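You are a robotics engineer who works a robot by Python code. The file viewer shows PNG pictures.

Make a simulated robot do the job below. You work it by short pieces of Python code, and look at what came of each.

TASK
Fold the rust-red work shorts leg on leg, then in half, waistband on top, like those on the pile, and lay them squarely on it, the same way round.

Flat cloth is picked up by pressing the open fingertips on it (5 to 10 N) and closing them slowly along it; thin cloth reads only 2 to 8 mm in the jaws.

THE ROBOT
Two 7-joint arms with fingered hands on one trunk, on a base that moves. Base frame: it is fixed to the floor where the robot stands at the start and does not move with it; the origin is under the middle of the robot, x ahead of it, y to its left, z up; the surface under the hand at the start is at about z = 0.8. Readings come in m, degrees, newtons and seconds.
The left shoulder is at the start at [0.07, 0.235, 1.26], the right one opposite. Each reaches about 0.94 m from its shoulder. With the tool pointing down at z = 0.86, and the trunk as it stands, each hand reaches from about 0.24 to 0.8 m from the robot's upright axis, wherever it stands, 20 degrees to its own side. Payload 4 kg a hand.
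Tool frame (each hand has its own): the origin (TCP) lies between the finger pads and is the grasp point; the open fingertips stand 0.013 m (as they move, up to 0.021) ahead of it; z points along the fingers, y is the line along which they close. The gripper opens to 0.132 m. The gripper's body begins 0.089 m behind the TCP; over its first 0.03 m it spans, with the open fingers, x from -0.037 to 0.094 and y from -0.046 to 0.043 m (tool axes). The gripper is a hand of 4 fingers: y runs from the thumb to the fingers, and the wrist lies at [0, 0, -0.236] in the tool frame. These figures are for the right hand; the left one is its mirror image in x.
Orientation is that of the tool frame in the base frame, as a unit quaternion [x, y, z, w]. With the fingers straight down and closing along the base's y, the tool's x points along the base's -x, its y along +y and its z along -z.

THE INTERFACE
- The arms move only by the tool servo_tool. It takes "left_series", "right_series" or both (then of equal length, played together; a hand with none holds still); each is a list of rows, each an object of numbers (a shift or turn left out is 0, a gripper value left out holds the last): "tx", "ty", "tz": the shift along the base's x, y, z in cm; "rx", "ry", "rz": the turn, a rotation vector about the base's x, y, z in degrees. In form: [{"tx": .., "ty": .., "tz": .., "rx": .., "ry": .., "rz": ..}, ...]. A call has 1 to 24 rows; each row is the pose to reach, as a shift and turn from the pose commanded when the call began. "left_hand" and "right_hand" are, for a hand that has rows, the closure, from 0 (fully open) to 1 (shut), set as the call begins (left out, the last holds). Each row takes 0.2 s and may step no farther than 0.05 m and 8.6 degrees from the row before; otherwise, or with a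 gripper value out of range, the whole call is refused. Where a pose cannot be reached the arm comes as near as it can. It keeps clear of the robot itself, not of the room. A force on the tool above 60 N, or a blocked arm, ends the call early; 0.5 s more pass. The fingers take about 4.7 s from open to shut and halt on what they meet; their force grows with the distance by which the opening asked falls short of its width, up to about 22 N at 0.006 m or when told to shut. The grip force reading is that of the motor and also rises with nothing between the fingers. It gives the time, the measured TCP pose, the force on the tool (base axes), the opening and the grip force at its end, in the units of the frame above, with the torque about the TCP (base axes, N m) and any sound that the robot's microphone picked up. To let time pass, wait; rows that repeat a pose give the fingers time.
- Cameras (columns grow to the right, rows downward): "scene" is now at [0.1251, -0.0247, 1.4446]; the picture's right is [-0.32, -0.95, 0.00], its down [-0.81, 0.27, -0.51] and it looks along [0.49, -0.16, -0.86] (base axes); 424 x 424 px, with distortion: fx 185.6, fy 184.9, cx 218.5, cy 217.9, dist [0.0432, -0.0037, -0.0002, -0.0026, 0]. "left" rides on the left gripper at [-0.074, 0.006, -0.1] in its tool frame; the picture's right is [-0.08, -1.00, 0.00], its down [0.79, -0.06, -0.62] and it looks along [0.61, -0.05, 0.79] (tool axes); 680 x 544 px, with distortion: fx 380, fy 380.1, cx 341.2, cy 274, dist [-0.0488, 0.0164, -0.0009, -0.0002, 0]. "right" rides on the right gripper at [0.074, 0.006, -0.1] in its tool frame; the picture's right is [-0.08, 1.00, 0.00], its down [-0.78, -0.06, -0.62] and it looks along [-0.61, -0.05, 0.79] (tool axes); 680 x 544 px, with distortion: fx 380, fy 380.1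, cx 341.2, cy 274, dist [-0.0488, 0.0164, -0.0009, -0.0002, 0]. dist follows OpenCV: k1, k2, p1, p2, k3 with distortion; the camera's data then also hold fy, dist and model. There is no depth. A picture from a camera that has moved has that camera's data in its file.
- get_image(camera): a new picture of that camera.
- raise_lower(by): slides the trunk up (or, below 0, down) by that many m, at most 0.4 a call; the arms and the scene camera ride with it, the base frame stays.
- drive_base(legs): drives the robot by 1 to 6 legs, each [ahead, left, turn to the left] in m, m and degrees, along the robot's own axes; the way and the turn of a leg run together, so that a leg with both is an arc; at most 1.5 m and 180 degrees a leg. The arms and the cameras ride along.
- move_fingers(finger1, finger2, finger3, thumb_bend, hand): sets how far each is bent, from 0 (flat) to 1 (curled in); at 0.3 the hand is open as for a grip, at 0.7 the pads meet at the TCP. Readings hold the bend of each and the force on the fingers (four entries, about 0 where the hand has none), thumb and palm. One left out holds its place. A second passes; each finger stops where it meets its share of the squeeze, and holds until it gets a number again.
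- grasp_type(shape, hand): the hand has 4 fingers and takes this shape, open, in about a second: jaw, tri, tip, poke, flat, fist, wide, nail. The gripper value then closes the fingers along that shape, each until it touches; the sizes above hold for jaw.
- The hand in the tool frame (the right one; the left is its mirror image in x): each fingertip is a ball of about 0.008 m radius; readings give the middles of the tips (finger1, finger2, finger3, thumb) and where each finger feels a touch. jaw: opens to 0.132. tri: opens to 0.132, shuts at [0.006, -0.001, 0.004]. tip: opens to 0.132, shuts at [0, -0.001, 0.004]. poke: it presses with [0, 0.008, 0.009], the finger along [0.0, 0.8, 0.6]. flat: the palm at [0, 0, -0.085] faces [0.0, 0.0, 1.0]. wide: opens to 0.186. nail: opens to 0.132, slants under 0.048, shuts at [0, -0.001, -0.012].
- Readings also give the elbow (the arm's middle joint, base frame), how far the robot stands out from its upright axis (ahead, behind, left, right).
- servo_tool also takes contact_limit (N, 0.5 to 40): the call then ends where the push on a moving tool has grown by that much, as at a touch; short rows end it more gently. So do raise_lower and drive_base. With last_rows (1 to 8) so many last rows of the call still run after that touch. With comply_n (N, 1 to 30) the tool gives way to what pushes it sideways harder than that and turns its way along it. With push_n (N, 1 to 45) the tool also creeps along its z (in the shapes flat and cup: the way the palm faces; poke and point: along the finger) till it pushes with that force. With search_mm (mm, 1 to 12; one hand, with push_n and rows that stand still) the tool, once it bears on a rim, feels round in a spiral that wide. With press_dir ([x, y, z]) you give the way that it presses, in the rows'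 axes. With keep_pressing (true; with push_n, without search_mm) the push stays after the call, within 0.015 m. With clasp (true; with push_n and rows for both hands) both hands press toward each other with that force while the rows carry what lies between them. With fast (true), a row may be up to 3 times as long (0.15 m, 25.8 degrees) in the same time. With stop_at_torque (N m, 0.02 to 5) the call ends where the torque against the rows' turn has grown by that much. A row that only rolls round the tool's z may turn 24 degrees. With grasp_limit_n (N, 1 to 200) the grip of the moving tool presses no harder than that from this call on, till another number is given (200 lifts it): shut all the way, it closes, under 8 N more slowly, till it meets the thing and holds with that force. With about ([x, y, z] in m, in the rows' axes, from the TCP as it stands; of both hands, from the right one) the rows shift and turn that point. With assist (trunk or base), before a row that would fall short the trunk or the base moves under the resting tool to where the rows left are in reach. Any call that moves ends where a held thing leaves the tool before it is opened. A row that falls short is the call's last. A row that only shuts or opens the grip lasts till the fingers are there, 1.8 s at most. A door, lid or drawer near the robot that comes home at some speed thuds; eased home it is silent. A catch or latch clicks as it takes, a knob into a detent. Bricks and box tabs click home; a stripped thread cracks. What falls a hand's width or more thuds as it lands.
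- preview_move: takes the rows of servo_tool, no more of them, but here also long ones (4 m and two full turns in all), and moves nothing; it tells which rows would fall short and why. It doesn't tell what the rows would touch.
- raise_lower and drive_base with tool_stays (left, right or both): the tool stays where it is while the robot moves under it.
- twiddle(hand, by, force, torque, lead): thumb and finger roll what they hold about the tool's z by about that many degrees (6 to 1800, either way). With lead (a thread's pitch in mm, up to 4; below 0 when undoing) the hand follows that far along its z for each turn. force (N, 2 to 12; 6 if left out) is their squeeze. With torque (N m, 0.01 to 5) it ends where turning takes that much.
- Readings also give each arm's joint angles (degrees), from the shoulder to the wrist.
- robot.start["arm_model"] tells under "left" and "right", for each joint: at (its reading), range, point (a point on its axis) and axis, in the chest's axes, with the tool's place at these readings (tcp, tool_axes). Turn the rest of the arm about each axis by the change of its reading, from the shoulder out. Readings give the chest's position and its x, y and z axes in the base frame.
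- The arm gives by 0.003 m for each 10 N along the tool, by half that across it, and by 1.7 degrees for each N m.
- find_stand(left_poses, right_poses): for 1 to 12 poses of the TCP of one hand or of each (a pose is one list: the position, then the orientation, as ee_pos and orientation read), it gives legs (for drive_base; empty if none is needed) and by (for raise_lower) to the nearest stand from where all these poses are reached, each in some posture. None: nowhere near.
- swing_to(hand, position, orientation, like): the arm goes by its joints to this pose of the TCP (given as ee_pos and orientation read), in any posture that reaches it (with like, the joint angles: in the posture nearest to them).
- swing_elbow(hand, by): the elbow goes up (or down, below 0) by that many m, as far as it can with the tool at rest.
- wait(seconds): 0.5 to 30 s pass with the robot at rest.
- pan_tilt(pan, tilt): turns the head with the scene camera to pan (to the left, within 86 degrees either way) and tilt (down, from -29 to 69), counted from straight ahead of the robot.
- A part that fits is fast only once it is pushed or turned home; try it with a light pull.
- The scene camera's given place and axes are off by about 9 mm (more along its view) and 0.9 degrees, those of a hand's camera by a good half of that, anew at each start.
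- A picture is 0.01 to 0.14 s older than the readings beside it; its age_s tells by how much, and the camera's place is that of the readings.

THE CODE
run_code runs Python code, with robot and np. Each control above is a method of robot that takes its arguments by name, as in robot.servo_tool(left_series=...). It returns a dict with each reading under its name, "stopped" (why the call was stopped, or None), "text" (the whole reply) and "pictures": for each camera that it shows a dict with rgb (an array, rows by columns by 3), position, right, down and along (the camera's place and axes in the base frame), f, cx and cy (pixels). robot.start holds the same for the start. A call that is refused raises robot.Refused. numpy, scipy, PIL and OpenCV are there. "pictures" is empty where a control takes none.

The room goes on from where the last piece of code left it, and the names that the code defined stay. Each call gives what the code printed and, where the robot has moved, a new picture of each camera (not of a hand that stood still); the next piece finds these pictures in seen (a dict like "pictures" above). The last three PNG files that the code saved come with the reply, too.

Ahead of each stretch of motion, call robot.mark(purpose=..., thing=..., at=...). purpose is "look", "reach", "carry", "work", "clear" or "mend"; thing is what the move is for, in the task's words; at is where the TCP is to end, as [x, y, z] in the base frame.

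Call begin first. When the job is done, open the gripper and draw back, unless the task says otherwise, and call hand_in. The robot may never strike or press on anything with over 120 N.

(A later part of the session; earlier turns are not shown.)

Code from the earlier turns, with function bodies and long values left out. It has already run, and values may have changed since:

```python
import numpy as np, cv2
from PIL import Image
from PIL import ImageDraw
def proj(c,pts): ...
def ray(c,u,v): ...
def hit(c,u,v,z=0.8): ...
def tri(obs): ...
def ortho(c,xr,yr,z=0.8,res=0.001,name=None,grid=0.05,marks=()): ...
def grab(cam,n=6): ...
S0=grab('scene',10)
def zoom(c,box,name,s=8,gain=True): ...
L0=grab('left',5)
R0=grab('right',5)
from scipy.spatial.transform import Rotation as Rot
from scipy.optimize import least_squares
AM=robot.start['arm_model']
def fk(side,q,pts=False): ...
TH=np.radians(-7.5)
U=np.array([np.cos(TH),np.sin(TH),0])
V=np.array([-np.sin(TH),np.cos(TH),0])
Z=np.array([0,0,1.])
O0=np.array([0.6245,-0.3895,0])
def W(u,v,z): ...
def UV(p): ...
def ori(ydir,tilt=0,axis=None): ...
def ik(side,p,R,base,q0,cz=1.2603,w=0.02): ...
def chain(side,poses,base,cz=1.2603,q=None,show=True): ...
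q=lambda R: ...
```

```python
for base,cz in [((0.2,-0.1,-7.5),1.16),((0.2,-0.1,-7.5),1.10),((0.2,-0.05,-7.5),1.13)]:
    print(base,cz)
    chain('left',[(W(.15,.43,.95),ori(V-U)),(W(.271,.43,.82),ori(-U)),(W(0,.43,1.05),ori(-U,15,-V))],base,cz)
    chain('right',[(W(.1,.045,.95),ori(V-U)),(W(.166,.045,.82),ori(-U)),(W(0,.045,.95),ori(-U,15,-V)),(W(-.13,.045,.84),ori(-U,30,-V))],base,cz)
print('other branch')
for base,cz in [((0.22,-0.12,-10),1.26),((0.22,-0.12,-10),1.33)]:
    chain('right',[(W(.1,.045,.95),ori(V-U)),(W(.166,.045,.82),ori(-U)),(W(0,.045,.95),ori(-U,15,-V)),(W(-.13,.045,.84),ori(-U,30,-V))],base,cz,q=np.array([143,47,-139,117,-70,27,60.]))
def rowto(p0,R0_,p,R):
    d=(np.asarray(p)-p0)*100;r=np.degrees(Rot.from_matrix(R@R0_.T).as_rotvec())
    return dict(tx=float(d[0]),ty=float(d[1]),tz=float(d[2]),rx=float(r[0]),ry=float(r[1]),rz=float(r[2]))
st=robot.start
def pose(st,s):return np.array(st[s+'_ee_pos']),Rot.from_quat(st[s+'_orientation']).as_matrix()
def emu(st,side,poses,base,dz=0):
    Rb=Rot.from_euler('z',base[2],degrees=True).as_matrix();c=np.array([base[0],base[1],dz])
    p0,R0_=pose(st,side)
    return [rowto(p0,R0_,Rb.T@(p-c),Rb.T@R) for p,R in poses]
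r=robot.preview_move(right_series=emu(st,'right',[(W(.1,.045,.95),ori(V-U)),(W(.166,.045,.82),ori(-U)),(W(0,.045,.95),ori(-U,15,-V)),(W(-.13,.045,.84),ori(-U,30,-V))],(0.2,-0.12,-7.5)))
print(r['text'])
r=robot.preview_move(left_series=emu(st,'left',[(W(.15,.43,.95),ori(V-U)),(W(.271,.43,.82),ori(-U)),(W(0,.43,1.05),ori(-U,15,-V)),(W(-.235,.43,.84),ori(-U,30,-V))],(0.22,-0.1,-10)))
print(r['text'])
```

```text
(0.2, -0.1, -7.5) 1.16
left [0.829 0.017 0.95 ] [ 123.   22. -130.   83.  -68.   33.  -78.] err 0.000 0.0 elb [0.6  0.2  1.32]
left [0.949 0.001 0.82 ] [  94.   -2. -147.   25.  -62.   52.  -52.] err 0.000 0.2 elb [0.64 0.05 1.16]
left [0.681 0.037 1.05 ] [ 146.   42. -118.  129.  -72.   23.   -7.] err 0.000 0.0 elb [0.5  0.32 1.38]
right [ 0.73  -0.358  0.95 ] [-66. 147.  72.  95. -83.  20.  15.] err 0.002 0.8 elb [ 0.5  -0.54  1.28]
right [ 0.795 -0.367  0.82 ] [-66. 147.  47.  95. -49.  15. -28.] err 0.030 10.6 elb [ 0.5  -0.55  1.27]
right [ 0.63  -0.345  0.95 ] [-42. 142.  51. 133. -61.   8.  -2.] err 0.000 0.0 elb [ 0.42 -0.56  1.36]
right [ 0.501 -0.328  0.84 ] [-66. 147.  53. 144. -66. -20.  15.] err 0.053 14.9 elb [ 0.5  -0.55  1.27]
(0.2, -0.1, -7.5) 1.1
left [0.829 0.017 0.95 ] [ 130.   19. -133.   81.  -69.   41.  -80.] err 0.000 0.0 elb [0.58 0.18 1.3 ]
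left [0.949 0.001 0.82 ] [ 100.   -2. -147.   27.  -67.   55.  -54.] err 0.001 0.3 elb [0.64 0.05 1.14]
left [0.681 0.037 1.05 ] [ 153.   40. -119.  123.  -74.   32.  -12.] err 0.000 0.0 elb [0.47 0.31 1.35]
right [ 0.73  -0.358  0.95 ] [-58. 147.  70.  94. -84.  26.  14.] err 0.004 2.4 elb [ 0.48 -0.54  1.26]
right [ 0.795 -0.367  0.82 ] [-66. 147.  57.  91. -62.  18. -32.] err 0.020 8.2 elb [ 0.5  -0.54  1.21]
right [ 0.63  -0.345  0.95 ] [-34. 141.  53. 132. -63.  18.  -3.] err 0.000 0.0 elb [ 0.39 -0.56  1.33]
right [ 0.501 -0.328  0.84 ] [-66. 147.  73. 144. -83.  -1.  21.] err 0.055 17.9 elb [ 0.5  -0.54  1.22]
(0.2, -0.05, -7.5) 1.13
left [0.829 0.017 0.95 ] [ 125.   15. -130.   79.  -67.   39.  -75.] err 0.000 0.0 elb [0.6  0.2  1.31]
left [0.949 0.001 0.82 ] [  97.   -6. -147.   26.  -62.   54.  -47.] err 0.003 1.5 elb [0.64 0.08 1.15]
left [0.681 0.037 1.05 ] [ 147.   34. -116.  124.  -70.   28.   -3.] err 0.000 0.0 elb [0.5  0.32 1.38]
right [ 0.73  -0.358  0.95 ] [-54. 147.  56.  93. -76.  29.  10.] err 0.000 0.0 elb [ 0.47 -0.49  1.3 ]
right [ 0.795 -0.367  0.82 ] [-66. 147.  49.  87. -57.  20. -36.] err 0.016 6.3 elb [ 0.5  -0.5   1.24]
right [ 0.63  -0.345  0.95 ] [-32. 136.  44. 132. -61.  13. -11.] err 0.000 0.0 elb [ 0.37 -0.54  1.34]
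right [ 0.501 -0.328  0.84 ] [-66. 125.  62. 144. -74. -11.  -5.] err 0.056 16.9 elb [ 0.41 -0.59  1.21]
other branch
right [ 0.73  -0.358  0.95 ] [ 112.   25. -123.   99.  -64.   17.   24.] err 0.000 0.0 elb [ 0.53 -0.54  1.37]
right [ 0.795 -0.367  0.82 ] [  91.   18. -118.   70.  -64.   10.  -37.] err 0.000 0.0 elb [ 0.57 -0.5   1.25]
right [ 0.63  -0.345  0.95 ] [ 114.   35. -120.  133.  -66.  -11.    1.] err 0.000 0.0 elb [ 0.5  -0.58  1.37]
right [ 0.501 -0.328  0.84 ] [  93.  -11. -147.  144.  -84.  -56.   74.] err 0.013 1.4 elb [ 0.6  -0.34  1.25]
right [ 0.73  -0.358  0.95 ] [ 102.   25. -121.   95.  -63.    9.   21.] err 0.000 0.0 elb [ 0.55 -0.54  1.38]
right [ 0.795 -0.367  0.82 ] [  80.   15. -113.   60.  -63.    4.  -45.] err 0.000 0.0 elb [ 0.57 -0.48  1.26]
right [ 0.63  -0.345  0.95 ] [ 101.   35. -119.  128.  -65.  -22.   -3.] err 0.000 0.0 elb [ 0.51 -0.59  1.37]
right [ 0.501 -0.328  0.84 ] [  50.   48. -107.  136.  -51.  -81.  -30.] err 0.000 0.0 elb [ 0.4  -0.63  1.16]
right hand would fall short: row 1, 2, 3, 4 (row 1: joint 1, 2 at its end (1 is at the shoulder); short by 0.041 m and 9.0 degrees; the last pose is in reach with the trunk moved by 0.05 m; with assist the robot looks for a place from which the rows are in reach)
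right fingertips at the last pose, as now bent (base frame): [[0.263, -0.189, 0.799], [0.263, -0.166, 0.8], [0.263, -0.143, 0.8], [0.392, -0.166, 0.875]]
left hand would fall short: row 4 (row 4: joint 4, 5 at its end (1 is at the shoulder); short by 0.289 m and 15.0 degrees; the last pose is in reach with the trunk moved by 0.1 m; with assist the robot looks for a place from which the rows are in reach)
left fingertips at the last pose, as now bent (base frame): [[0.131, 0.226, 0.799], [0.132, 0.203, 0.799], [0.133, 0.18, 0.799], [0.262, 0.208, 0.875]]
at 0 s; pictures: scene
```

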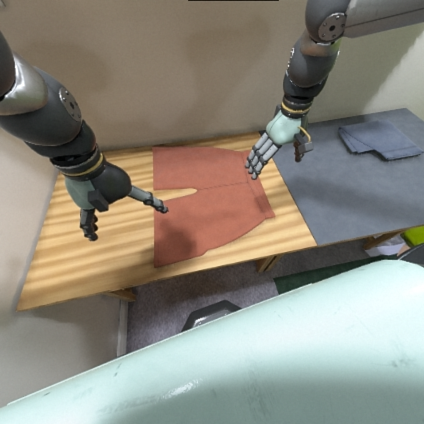

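```python
B1=(0.235,-0.11,-12)
def tolocal(p,R,base):
    Rb=Rot.from_euler('z',base[2],degrees=True).as_matrix();return Rb.T@(p-np.array([base[0],base[1],0])),Rb.T@R
pR,RR=tolocal(W(.07,.05,1.02),ori(-U),B1)
qn,e,ea,PP=ik('right',pR,RR,(0,0,0),np.array([120,35,-125,110,-66,20,0.]))
print(pR,qn.round(0),e,ea)
q0=np.array(AM['right']['at'])
for t in np.linspace(0,1,11):
    a,b,PP=fk('right',q0+(qn-q0)*t,True);print(round(t,1),(a+[0,0,1.26]).round(2),b[:,2].round(2),(PP[3]+[0,0,1.26]).round(2))
B2=(0.06,-0.09,-12)
ql=chain('left',[(W(.15,.43,.97),ori(-U)),(W(.269,.43,.82),ori(-U)),(W(.09,.43,1.03),ori(-U,10,-V))],B1)
chain('left',[(W(-.09,.43,1.03),ori(-U,10,-V)),(W(-.18,.43,.95),ori(-U,20,-V)),(W(-.235,.43,.84),ori(-U,30,-V))],B2,q=ql)
qr=chain('right',[(W(.07,.05,1.02),ori(-U)),(W(.166,.05,.82),ori(-U)),(W(.09,.05,.92),ori(-U,10,-V))],B1,q=qn)
qr=chain('right',[(W(-.09,.05,.92),ori(-U,10,-V)),(W(-.13,.05,.84),ori(-U,30,-V))],B2,q=qr)
chain('right',[(W(-.1,.15,.92),ori(-U-V)),(W(-.04,.265,.82),ori(-V)),(W(-.04,.265,1.13),ori(-V))],B2,q=qr)
chain('left',[(W(-.24,.35,.92),ori(-U-V)),(W(-.245,.265,.82),ori(-V)),(W(-.245,.265,1.13),ori(-V))],B2,q=ql);
```

```text
[ 0.50496107 -0.13707265  1.02      ] [ 123.   26. -123.  108.  -65.   23.  -16.] 3.189033011347414e-07 0.00020933031660732185
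0.0 [ 0.46 -0.3   1.07] [ 0. -0. -1.] [ 0.23 -0.48  1.45]
0.1 [ 0.45 -0.38  1.08] [ 0.08  0.07 -0.99] [ 0.16 -0.52  1.43]
0.2 [ 0.43 -0.42  1.07] [ 0.14  0.2  -0.97] [ 0.11 -0.56  1.39]
0.3 [ 0.43 -0.41  1.04] [ 0.18  0.37 -0.91] [ 0.08 -0.58  1.33]
0.4 [ 0.44 -0.36  1.01] [ 0.18  0.53 -0.83] [ 0.1  -0.58  1.26]
0.5 [ 0.46 -0.28  1.  ] [ 0.12  0.65 -0.75] [ 0.14 -0.57  1.22]
0.6 [ 0.46 -0.2   1.  ] [ 0.01  0.7  -0.71] [ 0.2  -0.55  1.2 ]
0.7 [ 0.46 -0.12  1.  ] [-0.1   0.66 -0.75] [ 0.27 -0.51  1.22]
0.8 [ 0.46 -0.09  1.  ] [-0.17  0.52 -0.84] [ 0.32 -0.47  1.27]
0.9 [ 0.47 -0.09  1.  ] [-0.13  0.29 -0.95] [ 0.35 -0.42  1.34]
1.0 [ 0.5  -0.14  1.02] [-0.  0. -1.] [ 0.34 -0.37  1.42]
left [0.829 0.017 0.97 ] [ 115.   37. -125.   98.  -68.   18.  -27.] err 0.000 0.0 elb [0.66 0.23 1.37]
left [0.947 0.002 0.82 ] [  87.   18. -119.   46.  -66.   18.  -53.] err 0.000 0.0 elb [0.7  0.12 1.23]
left [0.77  0.025 1.03 ] [ 127.   46. -123.  122.  -71.    9.  -14.] err 0.000 0.0 elb [0.62 0.29 1.4 ]
left [0.591 0.049 1.03 ] [ 128.   47. -123.  123.  -71.    9.  -14.] err 0.000 0.0 elb [0.44 0.31 1.4 ]
left [0.502 0.06  0.95 ] [  98.   56. -102.  144.  -84.  -20.    2.] err 0.005 1.4 elb [0.45 0.35 1.29]
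left [0.448 0.067 0.84 ] [  76.   47. -118.  144.  -84.  -65.   17.] err 0.006 0.3 elb [0.47 0.31 1.18]
right [ 0.7   -0.349  1.02 ] [ 123.   27. -123.  108.  -65.   23.  -16.] err 0.000 0.0 elb [ 0.5  -0.54  1.42]
right [ 0.796 -0.362  0.82 ] [  91.   17. -118.   72.  -64.    9.  -37.] err 0.000 0.0 elb [ 0.57 -0.5   1.25]
right [ 0.72  -0.352  0.92 ] [ 106.   30. -118.  110.  -64.   -3.  -16.] err 0.000 0.0 elb [ 0.52 -0.56  1.34]
right [ 0.542 -0.328  0.92 ] [ 107.   30. -118.  111.  -64.   -3.  -15.] err 0.000 0.0 elb [ 0.35 -0.54  1.34]
right [ 0.502 -0.323  0.84 ] [  83.   37. -112.  124.  -64.  -48.  -14.] err 0.000 0.0 elb [ 0.33 -0.58  1.22]
right [ 0.545 -0.228  0.92 ] [ 107.   12. -119.   98.  -63.   13.  -54.] err 0.000 0.0 elb [ 0.4  -0.44  1.35]
right [ 0.619 -0.122  0.82 ] [  89.  -12. -119.   58.  -65.   14. -111.] err 0.000 0.0 elb [ 0.43 -0.31  1.24]
right [ 0.619 -0.122  1.13 ] [ 131.  -12. -126.   69.  -61.   53. -102.] err 0.000 0.0 elb [ 0.36 -0.29  1.47]
left [ 0.432 -0.011  0.92 ] [ 111.   34. -121.  138.  -65.   -1.   58.] err 0.000 0.0 elb [0.5  0.24 1.35]
left [ 0.416 -0.095  0.82 ] [  93.   17. -120.  122.  -63.  -12.  106.] err 0.000 0.0 elb [0.53 0.13 1.26]
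left [ 0.416 -0.095  1.13 ] [ 139.   25. -105.  131.  -64.   38.  113.] err 0.000 0.0 elb [0.42 0.2  1.5 ]
at 0 s; pictures: none, as the robot has not moved
```

```python
def brief(r,sides=('left','right')):
    print('t',r['clock'],'stopped',r['stopped'],'base',r.get('robot x, y, heading'),'chest',r.get('chest position'))
    for s in sides:
        if s+'_ee_pos' in r:
            p=np.array(r[s+'_ee_pos'])
            print(s,p,'uv',UV(p).round(3),'F',r[s+'_wrist_force'],'w',r[s+'_grip_width'],'gf',r[s+'_grasp_force'],'ff',r[s+'_finger forces'],'q',r[s+'_joint angles'])
robot.mark(purpose='reach',thing='far leg of the rust-red work shorts',at=list(W(.166,.05,.82)))
r=robot.swing_to(hand='right',position=[float(x) for x in pR],orientation=[float(x) for x in q(RR)],like=[float(x) for x in qn])
print(r['text'])
r=robot.drive_base(legs=[[0.222,-0.132,-11.8]]) if False else r
st=r
```

```text
clock: 7.1
left_ee_pos: [0.4016, 0.0973, 1.0924]
left_orientation: [0.0, 1.0, -0.003, 0.003]
left_wrist_force: [-0.1, -0.5, -0.4]
left_wrist_torque: [0.07, -0.02, 0.0]
left_grip_width: 0.1319
left_grasp_force: 0.1
left_shape: jaw
left_bend: [0.3, 0.3, 0.3, 0.3]
left_finger forces: [0.0, 0.1, 0.0, 0.0, 0.0, 0.1]
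left_fingertips: [[-0.0233, 0.0739, 0.0048], [-0.0002, 0.0744, 0.0045], [0.0224, 0.0742, 0.0053], [0.0005, -0.0759, 0.005]]
left_joint angles: [130.5, 28.7, -107.1, 126.4, -71.0, 29.5, -82.5]
left_elbow: [0.319, 0.376, 1.4602]
right_ee_pos: [0.505, -0.1371, 1.0197]
right_orientation: [0.734, -0.679, 0.0, 0.001]
right_wrist_force: [-0.4, 0.0, -0.1]
right_wrist_torque: [0.0, -0.06, 0.0]
right_grip_width: 0.1319
right_grasp_force: 0.0
right_shape: jaw
right_bend: [0.3, 0.3, 0.3, 0.3]
right_finger forces: [0.0, 0.1, 0.1, 0.1, 0.0, 0.0]
right_fingertips: [[0.0223, 0.0744, 0.0054], [-0.0005, 0.0737, 0.0051], [-0.0227, 0.074, 0.0045], [-0.0001, -0.0753, 0.0038]]
right_joint angles: [121.9, 27.3, -119.8, 108.5, -67.8, 21.9, -16.2]
right_elbow: [0.351, -0.3699, 1.417]
trunk travel left (down, up): [-0.74, 0.2]
robot x, y, heading: [-0.0039, -0.002, -0.2]
stands out: [0.6, 0.29, 0.45, 0.45]
chest position: [0.0045, 0.0, 1.2602]
chest axes: [[1.0, 0.0, -0.0035], [0.0, 1.0, 0.0], [0.0035, 0.0, 1.0]]
head pan, tilt: [-18.5, 58.9]
at 7 s; pictures: scene, right
```

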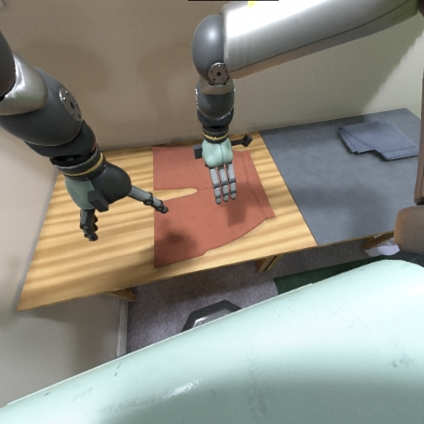

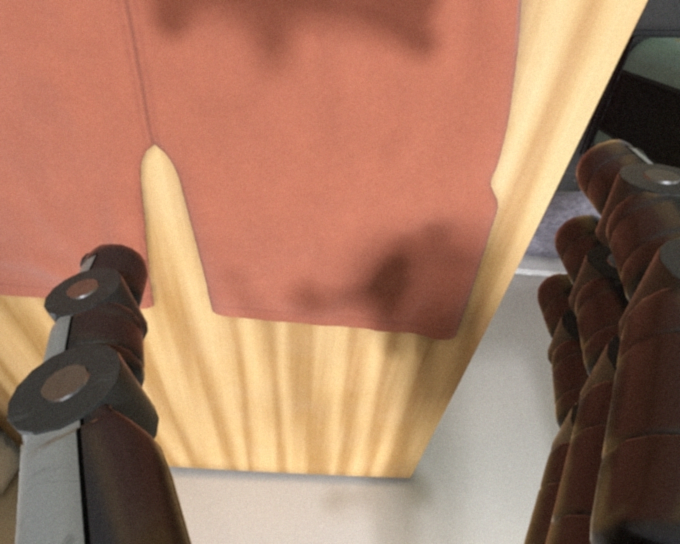

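```python
R1=grab('right',4);S1=grab('scene',6)
print(tri([(R0,531,252),(R1,155,144)]), tri([(L0,307,106),(R1,455,339)]))
def legto(st,B):
    x,y,h=st['robot x, y, heading'];dh=B[2]-h
    d=Rot.from_euler('z',-(h+dh/2),degrees=True).apply([B[0]-x,B[1]-y,0])
    k=1/np.sinc(np.radians(dh)/2/np.pi)
    return [float(d[0]*k),float(d[1]*k),float(dh)]
lg=legto(st,B1);print(lg)
st=robot.drive_base(legs=[lg]);brief(st)
```

```text
(array([ 0.65602478, -0.1041699 ,  0.8125188 ]), [array([-2.2,  1.6]), array([3.3, 2.5])]) (array([0.37530893, 0.12495648, 0.81449011]), [array([0.6, 4.8]), array([-3.8, -0.2])])
[0.24946449666389914, -0.0821471120376787, -11.8]
t 9.8 stopped None base [0.2368, -0.1073, -11.8] chest [0.2457, -0.1075, 1.2601]
left [ 0.6542 -0.0927  1.0923] uv [-0.009  0.298] F [-0.4, 0.1, -0.4] w 0.1319 gf 0.1 ff [0.0, 0.0, 0.0, 0.0, 0.0, 0.0] q [130.5, 28.7, -107.1, 126.5, -71.0, 29.5, -82.4]
right [ 0.7078 -0.3425  1.0197] uv [0.076 0.057] F [-0.3, 0.0, -0.1] w 0.1319 gf 0.1 ff [0.0, 0.0, 0.0, 0.0, 0.1, 0.1] q [121.9, 27.3, -119.7, 108.7, -67.9, 21.9, -16.0]
at 10 s; pictures: scene, right, left
```

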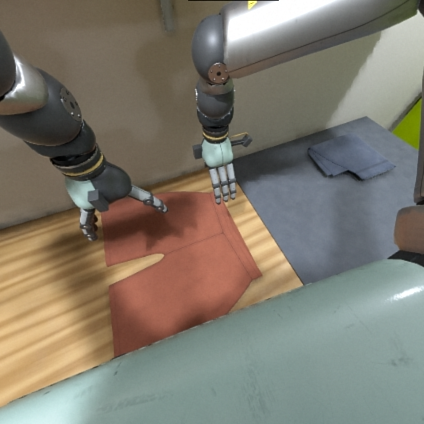

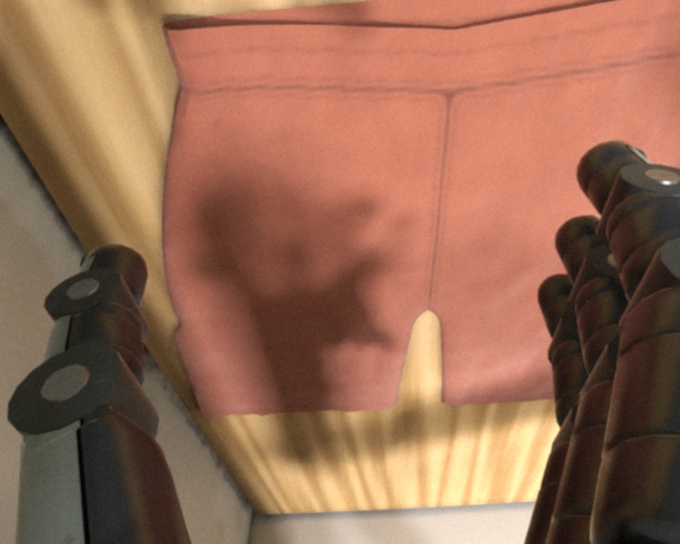

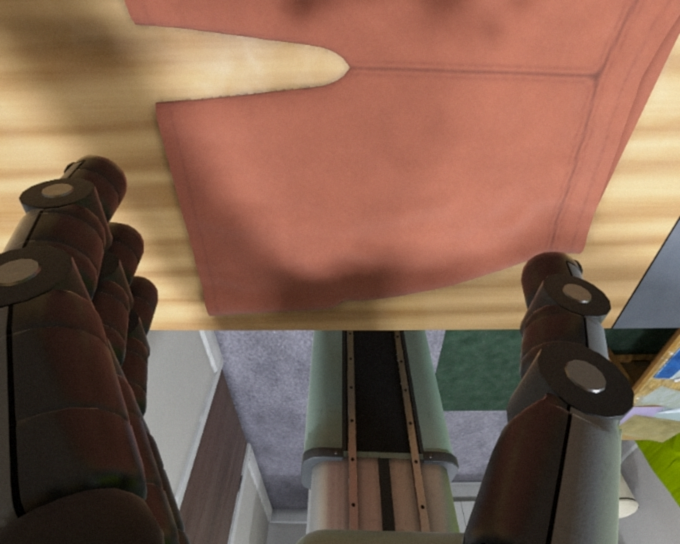

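```python
R2=grab('right',5);S2=grab('scene',10);L2=grab('left',5)
def orthoUV(c,ur,vr,z=0.805,res=0.001,name=None,grid=0.05,marks=(),gain=False,frame=None):
    Oo,Uu,Vv=(O0,U,V) if frame is None else frame
    us=np.arange(ur[1],ur[0],-res);vs=np.arange(vr[1],vr[0],-res)
    A,Bv=np.meshgrid(us,vs,indexing='ij')
    uv=proj(c,Oo+A[...,None]*Uu+Bv[...,None]*Vv+z*Z).astype(np.float32)
    o=cv2.remap(np.ascontiguousarray(c['rgb']),uv[...,0],uv[...,1],cv2.INTER_CUBIC)
    if gain:
        m=o.sum(2)>0;lo,hi=np.percentile(o[m],0.5),np.percentile(o[m],99.7);o=np.clip((o.astype(float)-lo)/(hi-lo)*255,0,255).astype(np.uint8)
    I=Image.fromarray(o);D=ImageDraw.Draw(I,'RGBA')
    if grid:
        for x in np.arange(np.ceil(ur[0]/grid)*grid,ur[1],grid):
            r=(ur[1]-x)/res;D.line([(0,r),(o.shape[1],r)],fill=(255,255,255,50));D.text((2,r),'%.2f'%x,fill=(255,255,0,255))
        for y in np.arange(np.ceil(vr[0]/grid)*grid,vr[1],grid):
            qq=(vr[1]-y)/res;D.line([(qq,0),(qq,o.shape[0])],fill=(255,255,255,50));D.text((qq,2),'%.2f'%y,fill=(255,255,0,255))
    for m in marks:
        r=(ur[1]-m[0])/res;qq=(vr[1]-m[1])/res;D.ellipse([qq-3,r-3,qq+3,r+3],outline=(0,255,0,255))
    if name:I.save(name)
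    return I
def side(ims,name):
    w=sum(i.width for i in ims);h=max(i.height for i in ims);o=Image.new('RGB',(w,h));x=0
    for i in ims:o.paste(i,(x,0));x+=i.width
    o.save(name)
side([orthoUV(c,(-.38,.4),(-.08,.55)) for c in (R2,L2,S2)],'a.png')
zoom(S2,(295,120,410,195),'pile1.png',10)
side([orthoUV(c,(-.1,.35),(-.88,-.4),z=0.825,res=0.0007,gain=True) for c in (S1,S2)],'b.png')
print('crotch',tri([(R2,429,309),(L2,349,68),(R0,531,252),(R1,155,144)]))
print('seam',tri([(R2,450,93),(L2,596,74),(R0,334,242)]))
print('farwaist',tri([(R2,164,23),(R0,286,360)]))
```

```text
crotch (array([ 0.65999365, -0.10202057,  0.80479612]), [array([-3.7,  1.9]), array([-0.1,  4.8]), array([-3.6,  0.5]), array([2.9, 1.9])])
seam (array([ 0.62823375, -0.33008587,  0.80577775]), [array([-4.7,  2.5]), array([-3.6,  5.1]), array([-2.8,  1. ])])
farwaist (array([ 0.81808805, -0.41655439,  0.81211753]), [array([0.3, 5. ]), array([-2. , -0.6])])
at 10 s; pictures: a.png, pile1.png, b.png
```

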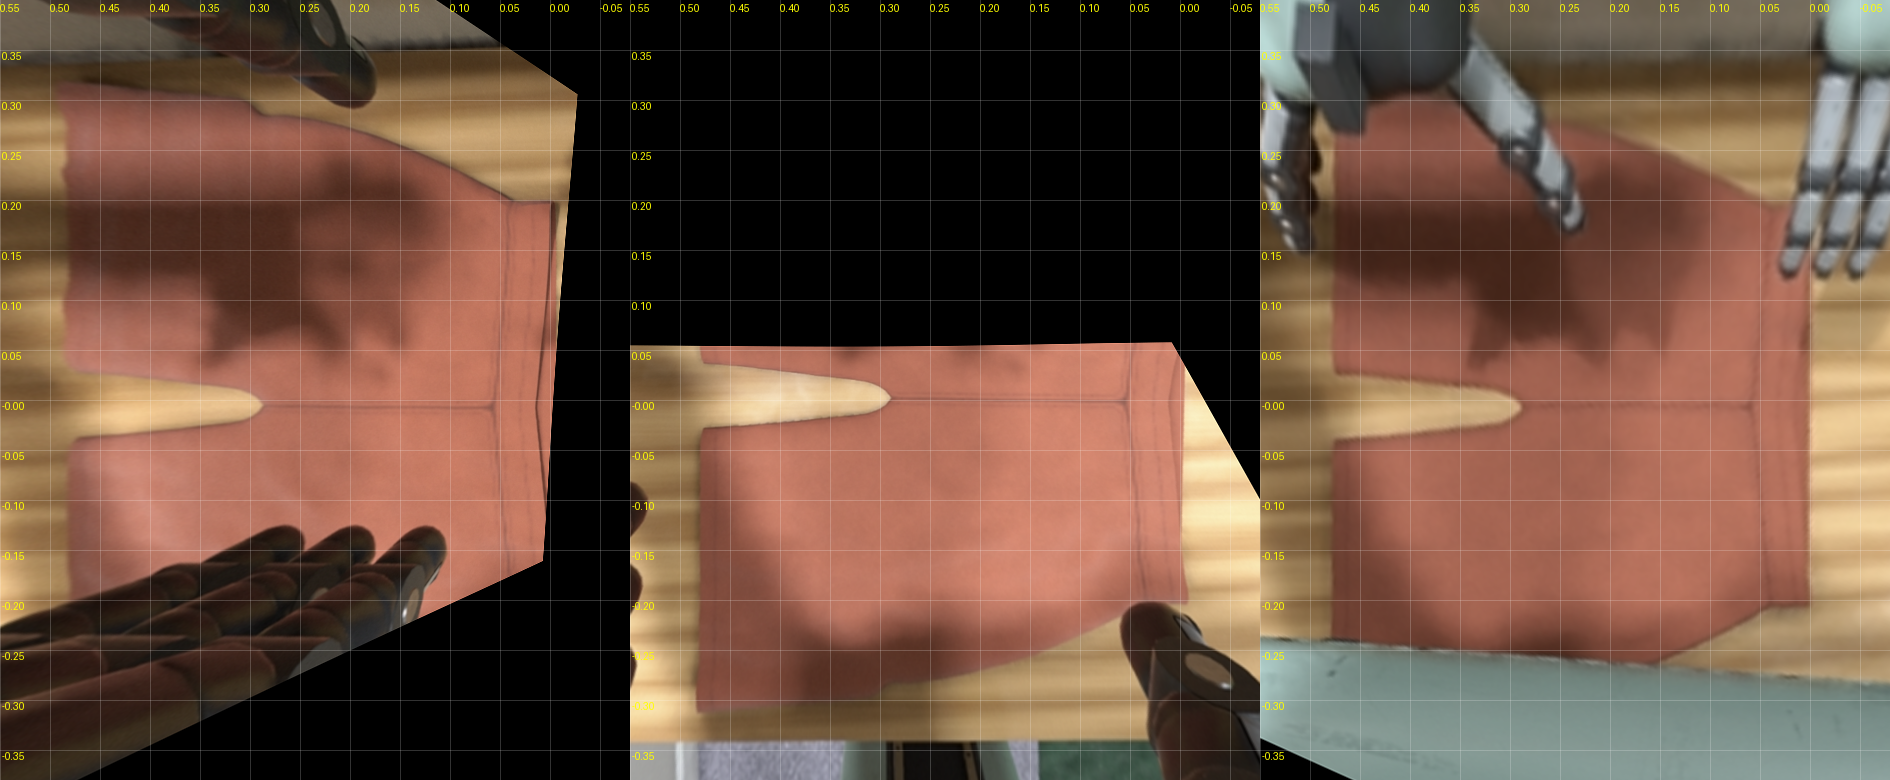

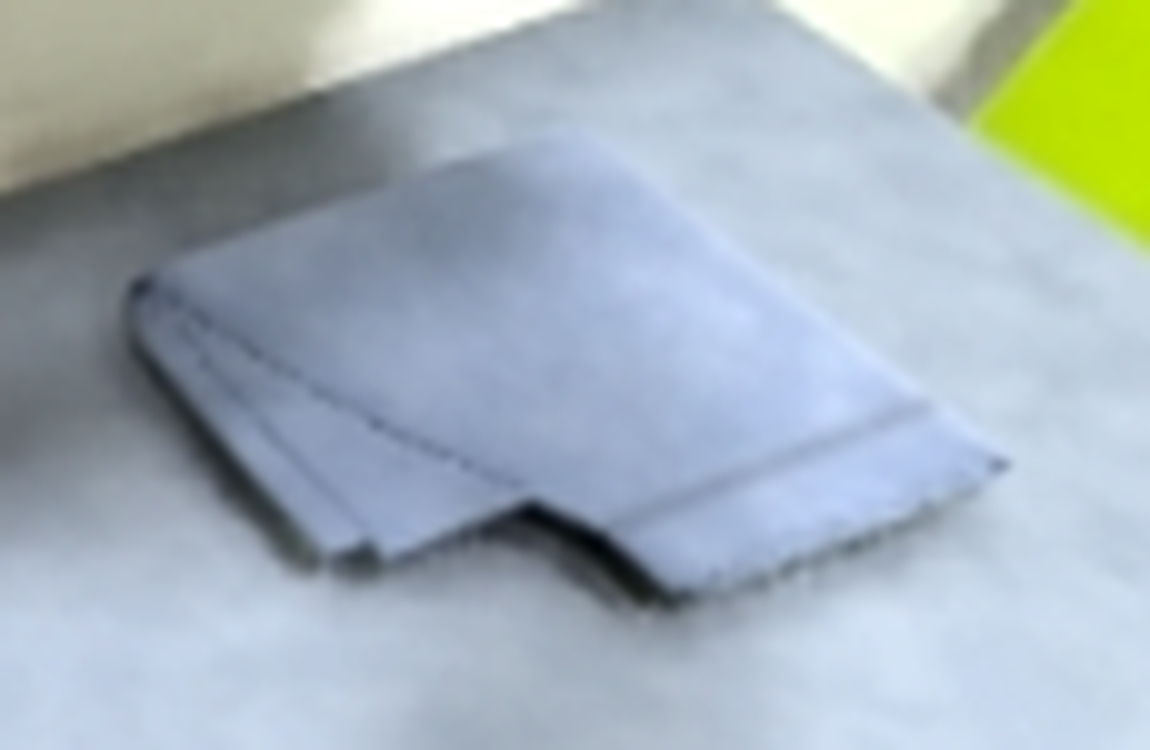

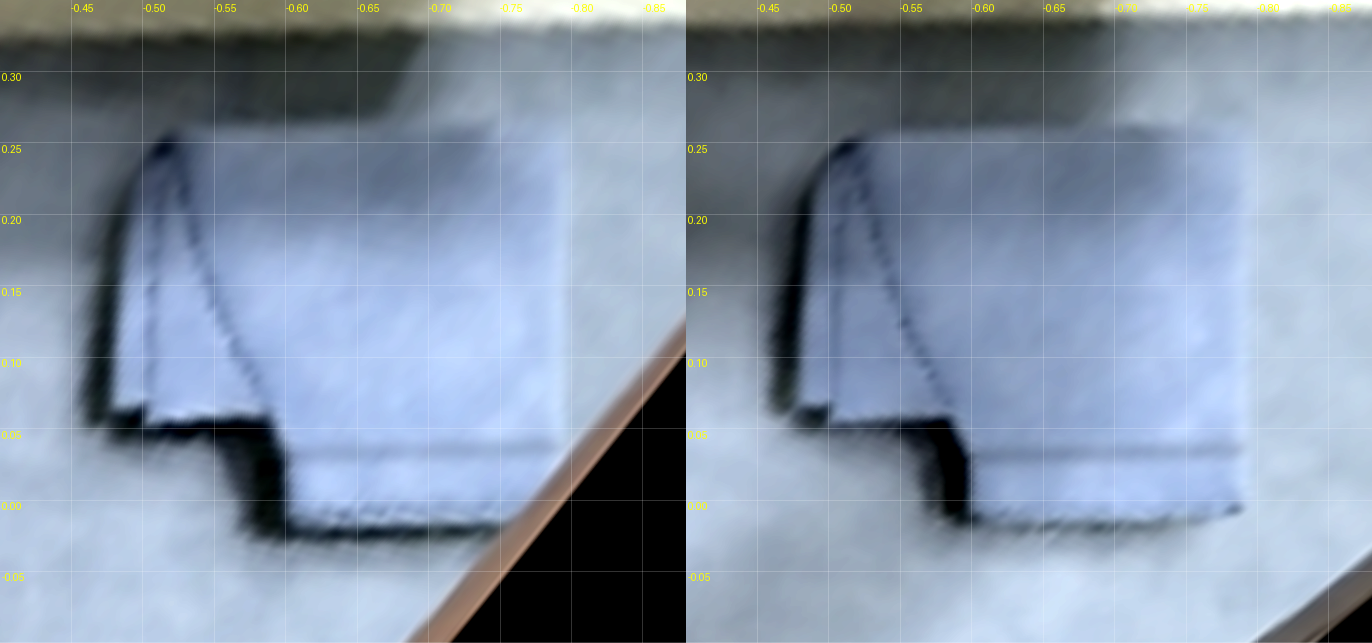

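```python
from scipy.spatial.transform import Slerp
from scipy.interpolate import PchipInterpolator
def ease(t,a=0.6):return (1-a)*t+a*(0.5-0.5*np.cos(np.pi*t))
def path(st,s,wps,n,ts=None,a=0.6,start=None):
    p0,R0_=pose(st,s) if start is None else start
    Ps=np.array([p0]+[w[0] for w in wps]);Rs=Rot.from_matrix([R0_]+[w[1] for w in wps])
    if ts is None:
        d=np.linalg.norm(np.diff(Ps,axis=0),axis=1)+0.1*np.array([(Rs[i+1]*Rs[i].inv()).magnitude() for i in range(len(wps))])+1e-4
        ts=np.r_[0,np.cumsum(d)]/d.sum()
    ts=np.array(ts,float);ts[-1]=1
    f=PchipInterpolator(ts,Ps) if len(wps)>1 else (lambda t:Ps[0]+(Ps[1]-Ps[0])*t)
    g=Slerp(ts,Rs)
    tt=np.clip(ease(np.arange(1,n+1)/n,a),0,1)
    return [rowto(p0,R0_,f(t),g(t).as_matrix()) for t in tt]
def chk(rows):
    A=np.array([[0]*6]+[[r[k] for k in('tx','ty','tz','rx','ry','rz')] for r in rows])
    Rr=Rot.from_rotvec(np.radians(A[:,3:]))
    return np.linalg.norm(np.diff(A[:,:3],axis=0),axis=1).max().round(2),np.degrees((Rr[1:]*Rr[:-1].inv()).magnitude()).max().round(2)
GL=(.260,.437);GR=(.160,.040)
l=path(st,'left',[(W(.20,.42,.96),ori(-U+0.35*V)),(W(GL[0]-.004,GL[1],.865),ori(-U))],18,ts=[0,.72,1],a=0.5)
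rr=path(st,'right',[(W(*GR,.865),ori(-U))],18)
print(chk(l),chk(rr))
pv=robot.preview_move(left_series=l,right_series=rr);print(pv['text'])
```

```text
(np.float64(2.69), np.float64(7.4)) (np.float64(1.31), np.float64(0.02))
every row is in reach
left fingertips at the last pose, as now bent (base frame): [[0.864, 0.043, 0.861], [0.861, 0.021, 0.861], [0.858, -0.002, 0.861], [1.01, 0.001, 0.862]]
right fingertips at the last pose, as now bent (base frame): [[0.712, -0.384, 0.86], [0.715, -0.361, 0.86], [0.718, -0.338, 0.86], [0.863, -0.381, 0.861]]
at 10 s; pictures: scene
```

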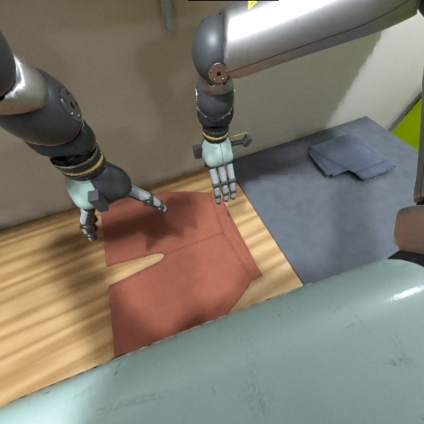

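```python
robot.mark(purpose='reach',thing='far leg of the rust-red work shorts (hem and waistband corners)',at=[float(x) for x in W(*GL,.825)])
st=robot.servo_tool(left_series=l,right_series=rr,left_hand=0.55,right_hand=0.55);brief(st)
print(st['left_fingertips'],st['right_fingertips'],st['left_bend'])
```

```text
t 12.4 stopped stopped in row 6 (left hand): the arm was blocked (forearm on something outside); the commanded pose is now the measured one base [0.2433, -0.1036, -11.7] chest [0.2448, -0.1078, 1.2605]
left [ 0.6986 -0.0633  1.0699] uv [0.031 0.333] F [0.0, 0.3, -0.4] w 0.0595 gf 3.5 ff [0.1, 0.1, 0.0, 0.0, 0.0, 0.0] q [130.0, 31.8, -114.9, 122.7, -70.1, 25.7, -75.2]
right [ 0.7197 -0.3487  0.9933] uv [0.089 0.053] F [-0.3, 0.2, 0.2] w 0.0602 gf 3.1 ff [0.0, 0.0, 0.0, 0.0, 0.0, 0.0] q [118.5, 26.4, -121.2, 105.6, -66.3, 19.5, -18.0]
[[-0.0229, 0.0368, 0.0061], [-0.0002, 0.036, 0.0067], [0.0227, 0.036, 0.0063], [0.0001, -0.0417, 0.0039]] [[0.0232, 0.0359, 0.0046], [-0.0004, 0.0358, 0.0042], [-0.0237, 0.0363, 0.005], [-0.0004, -0.0413, 0.0041]] [0.53, 0.53, 0.53, 0.51]
at 12 s; hardest press of base, trunk or arm so far: 68 N; pictures: scene, right, left
```

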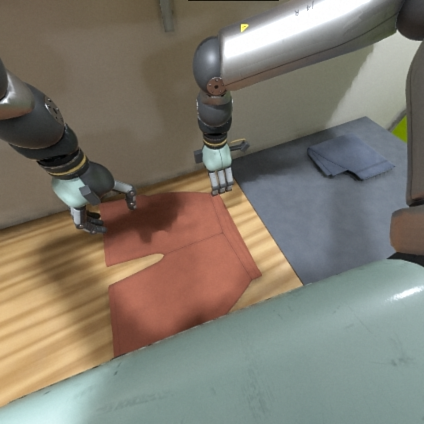

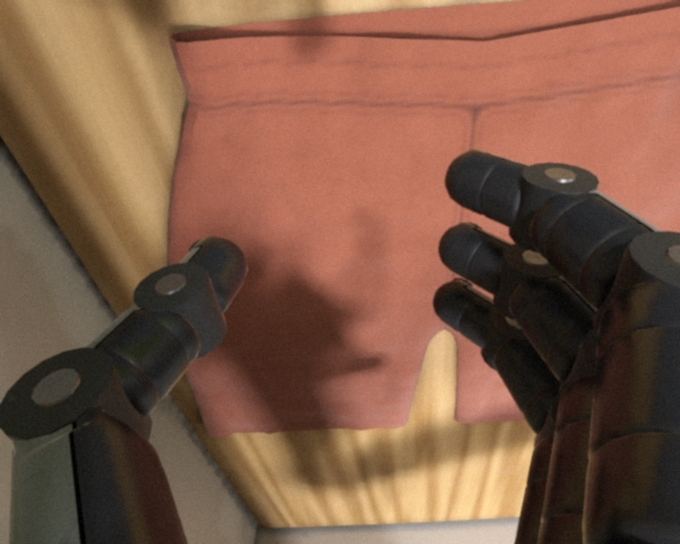

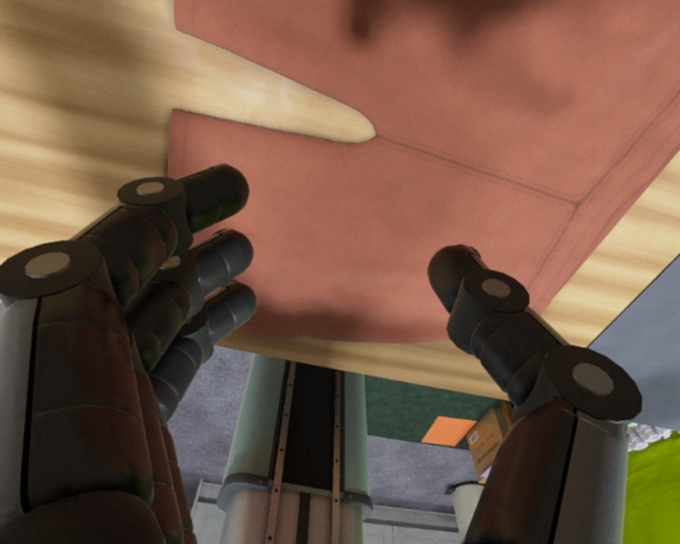

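```python
print(st['text'])
S3=grab('scene',4)
robot.mark(purpose='look',thing='what the left forearm met above the table',at=list(st['left_ee_pos']))
st=robot.pan_tilt(pan=0,tilt=15)
S4=grab('scene',6)
Image.fromarray(S4['rgb']).resize((1272,1272),Image.LANCZOS).save('scene4.png')
print({k:v for k,v in S4.items() if k!='rgb'})
```

```text
clock: 12.4
left_ee_pos: [0.6986, -0.0633, 1.0699]
left_orientation: [-0.043, 0.999, 0.0, 0.009]
left_wrist_force: [0.0, 0.3, -0.4]
left_wrist_torque: [-0.05, 0.0, 0.0]
left_grip_width: 0.0595
left_grasp_force: 3.5
left_shape: jaw
left_bend: [0.53, 0.53, 0.53, 0.51]
left_finger forces: [0.1, 0.1, 0.0, 0.0, 0.0, 0.0]
left_fingertips: [[-0.0229, 0.0368, 0.0061], [-0.0002, 0.036, 0.0067], [0.0227, 0.036, 0.0063], [0.0001, -0.0417, 0.0039]]
left_joint angles: [130.0, 31.8, -114.9, 122.7, -70.1, 25.7, -75.2]
left_elbow: [0.6301, 0.215, 1.45]
right_ee_pos: [0.7197, -0.3487, 0.9933]
right_orientation: [-0.66, 0.751, -0.001, 0.001]
right_wrist_force: [-0.3, 0.2, 0.2]
right_wrist_torque: [-0.04, -0.05, -0.01]
right_grip_width: 0.0602
right_grasp_force: 3.1
right_shape: jaw
right_bend: [0.53, 0.53, 0.53, 0.51]
right_finger forces: [0.0, 0.0, 0.0, 0.0, 0.0, 0.0]
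right_fingertips: [[0.0232, 0.0359, 0.0046], [-0.0004, 0.0358, 0.0042], [-0.0237, 0.0363, 0.005], [-0.0004, -0.0413, 0.0041]]
right_joint angles: [118.5, 26.4, -121.2, 105.6, -66.3, 19.5, -18.0]
right_elbow: [0.52, -0.5389, 1.4011]
left joints allow a turn about the tool's z of: [100.0, -250.0]
right joints allow a turn about the tool's z of: [190.0, -160.0]
the left forearm leant on something, up to 68 N
trunk travel left (down, up): [-0.74, 0.2]
robot x, y, heading: [0.2433, -0.1036, -11.7]
stands out: [0.6, 0.29, 0.47, 0.44]
chest position: [0.2448, -0.1078, 1.2605]
chest axes: [[0.979, -0.2037, -0.0034], [0.2037, 0.979, 0.0001], [0.0033, -0.0007, 1.0]]
head pan, tilt: [-18.5, 58.9]
hardest press of base, trunk or arm so far: 68 N
stops so far: 1
stopped in row 6 (left hand): the arm was blocked (forearm on something outside); the commanded pose is now the measured one
{'position': array([ 0.3981, -0.1394,  1.5173]), 'right': array([-2.025e-01, -9.793e-01,  1.000e-04]), 'down': array([-0.2581,  0.0533, -0.9646]), 'along': array([ 0.9447, -0.1954, -0.2635]), 'f': 185.6, 'cx': 218.5, 'cy': 217.9, 'fy': 184.9, 'dist': array([ 0.0432, -0.0037, -0.0002, -0.0026,  0.    ]), 'model': 'radial', 'age_s': 0.042}
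at 14 s; hardest press of base, trunk or arm so far: 68 N; pictures: scene, scene4.png
```

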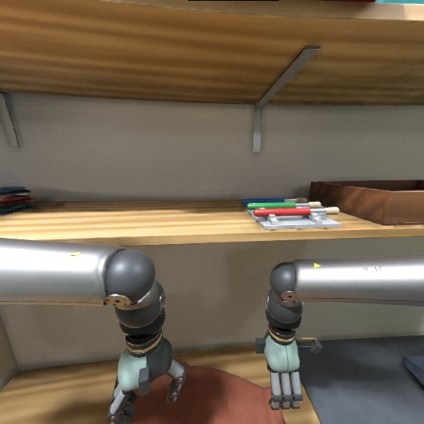

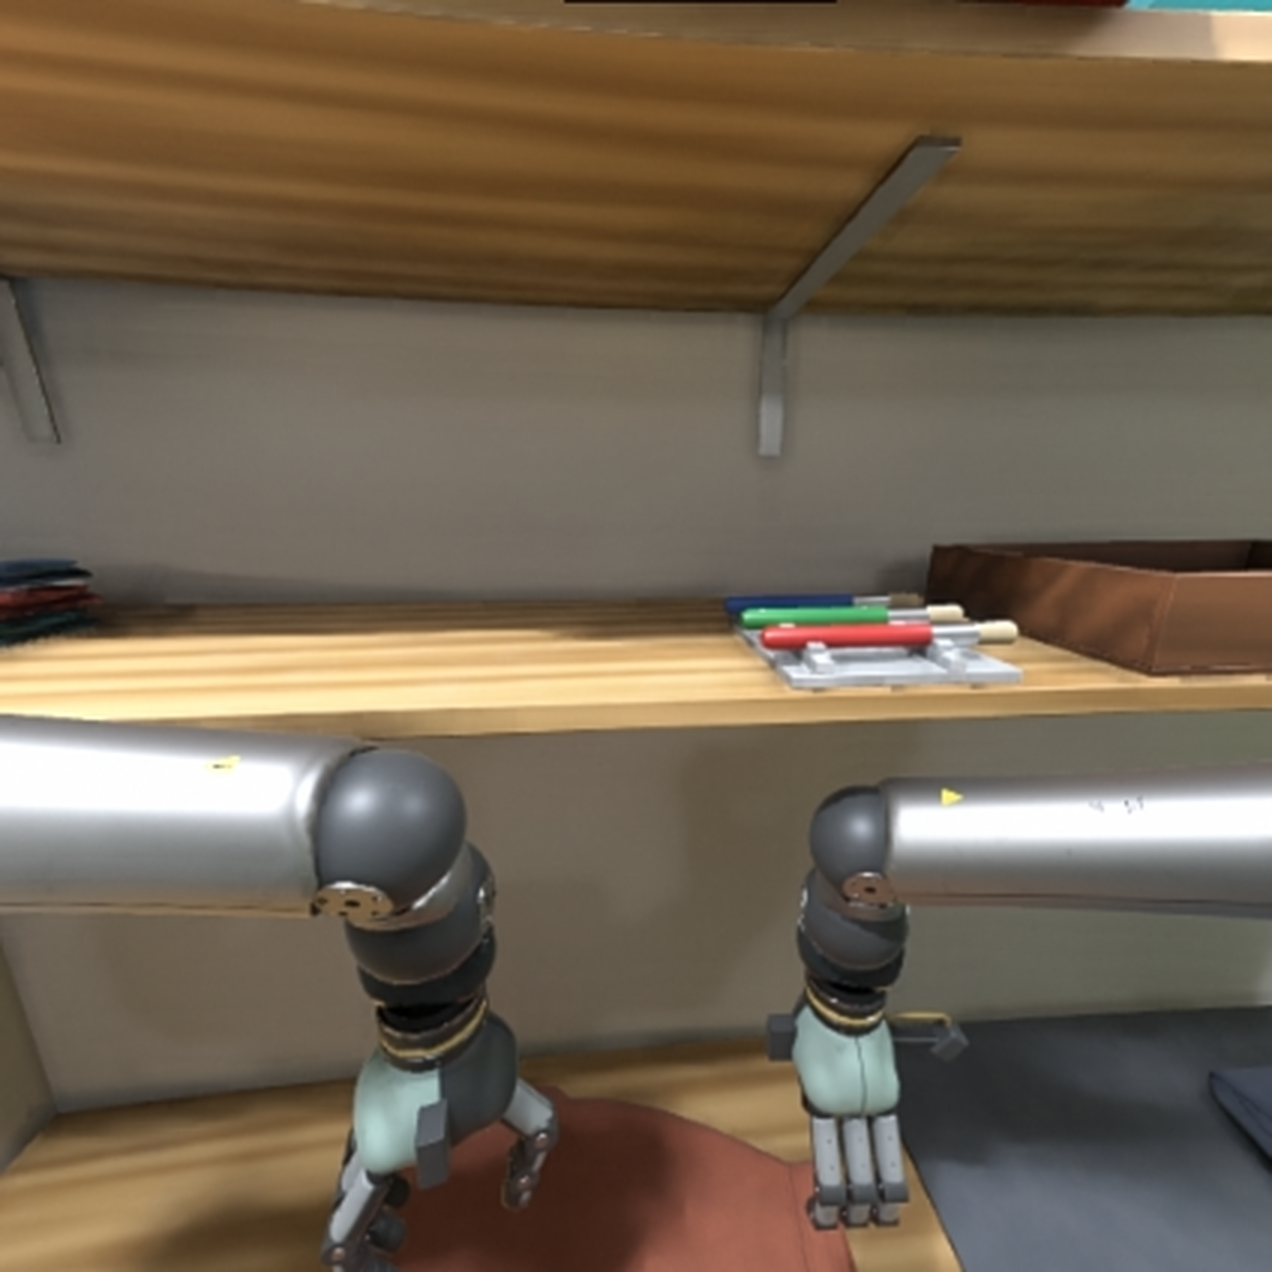

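```python
def hitu(c,u,v,uu):
    d=ray(c,u,v);p=np.asarray(c['position']);t=(uu-(p-O0)@U)/(d@U);P_=p+t*d;return np.r_[UV(P_),P_[2]]
def hz(c,u,v,z):
    P_=hit(c,u,v,z);return np.r_[UV(P_),z]
zz=lambda a,b:(a/3-.33,b/3-.33)
print('cam',UV(S4['position']))
for a,b in [(200,603),(450,600),(700,598)]:print('back top',hitu(S4,*zz(a,b),0.355).round(3))
zt=hitu(S4,*zz(450,600),0.355)[2]
for a,b in [(200,716),(450,708),(800,696),(1200,684)]:print('front top',hz(S4,*zz(a,b),zt).round(3))
uf=hz(S4,*zz(450,708),zt)[0]
for a,b in [(450,736),(800,724),(1200,710)]:print('front bot',hitu(S4,*zz(a,b),uf).round(3))
for a,b in [(770,455),(775,315),(45,442),(450,298)]:print('upper',hitu(S4,*zz(a,b),0.355).round(3))
zu=hitu(S4,*zz(450,298),0.355)[2]
print('upper front',hz(S4,*zz(700,40),zu).round(3),hz(S4,*zz(940,140),zu).round(3))
print('lower bracket end',hitu(S2,169,32,0.355).round(3),hitu(S2,165,0,0.355).round(3))
print('wall corner',hz(S4,*zz(58,1112),0.80).round(3))
def armpts(st,s,qq=None):
    qq=st[s+'_joint angles'] if qq is None else qq
    a,b,PP=fk(s,qq,True);A=np.array(st['chest axes']).T;c=np.array(st['chest position'])
    Pw=(A@np.vstack([PP,a]).T).T+c
    return np.array([np.r_[UV(p),p[2]] for p in Pw])
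print(armpts(st,'left').round(3));print(armpts(st,'right').round(3))
```

```text
cam [-0.25710772  0.21840923]
back top [0.355 0.641 1.414]
back top [0.355 0.396 1.415]
back top [0.355 0.125 1.415]
front top [0.019 0.42  1.415]
front top [0.02  0.304 1.415]
front top [0.024 0.119 1.415]
front top [ 0.03  -0.113  1.415]
front bot [0.02  0.305 1.4  ]
front bot [0.02  0.12  1.401]
front bot [ 0.02  -0.105  1.403]
upper [0.355 0.054 1.565]
upper [0.355 0.057 1.693]
upper [0.355 0.737 1.565]
upper [0.355 0.366 1.699]
upper front [0.038 0.178 1.699] [0.095 0.043 1.699]
lower bracket end [0.355 0.06  1.268] [0.355 0.056 1.318]
wall corner [0.333 0.891 0.8  ]
[[-0.335  0.388  1.261]
 [-0.33   0.461  1.26 ]
 [-0.258  0.51   1.317]
 [-0.073  0.601  1.45 ]
 [-0.012  0.335  1.378]
 [ 0.023  0.334  1.308]
 [ 0.024  0.334  1.253]
 [ 0.028  0.334  1.071]]
[[-0.359  0.064  1.261]
 [-0.365 -0.009  1.261]
 [-0.286 -0.061  1.305]
 [-0.083 -0.161  1.401]
 [ 0.06   0.063  1.305]
 [ 0.085  0.054  1.231]
 [ 0.085  0.054  1.176]
 [ 0.086  0.054  0.995]]
at 14 s; hardest press of base, trunk or arm so far: 68 N; pictures: none, as the robot has not moved
```

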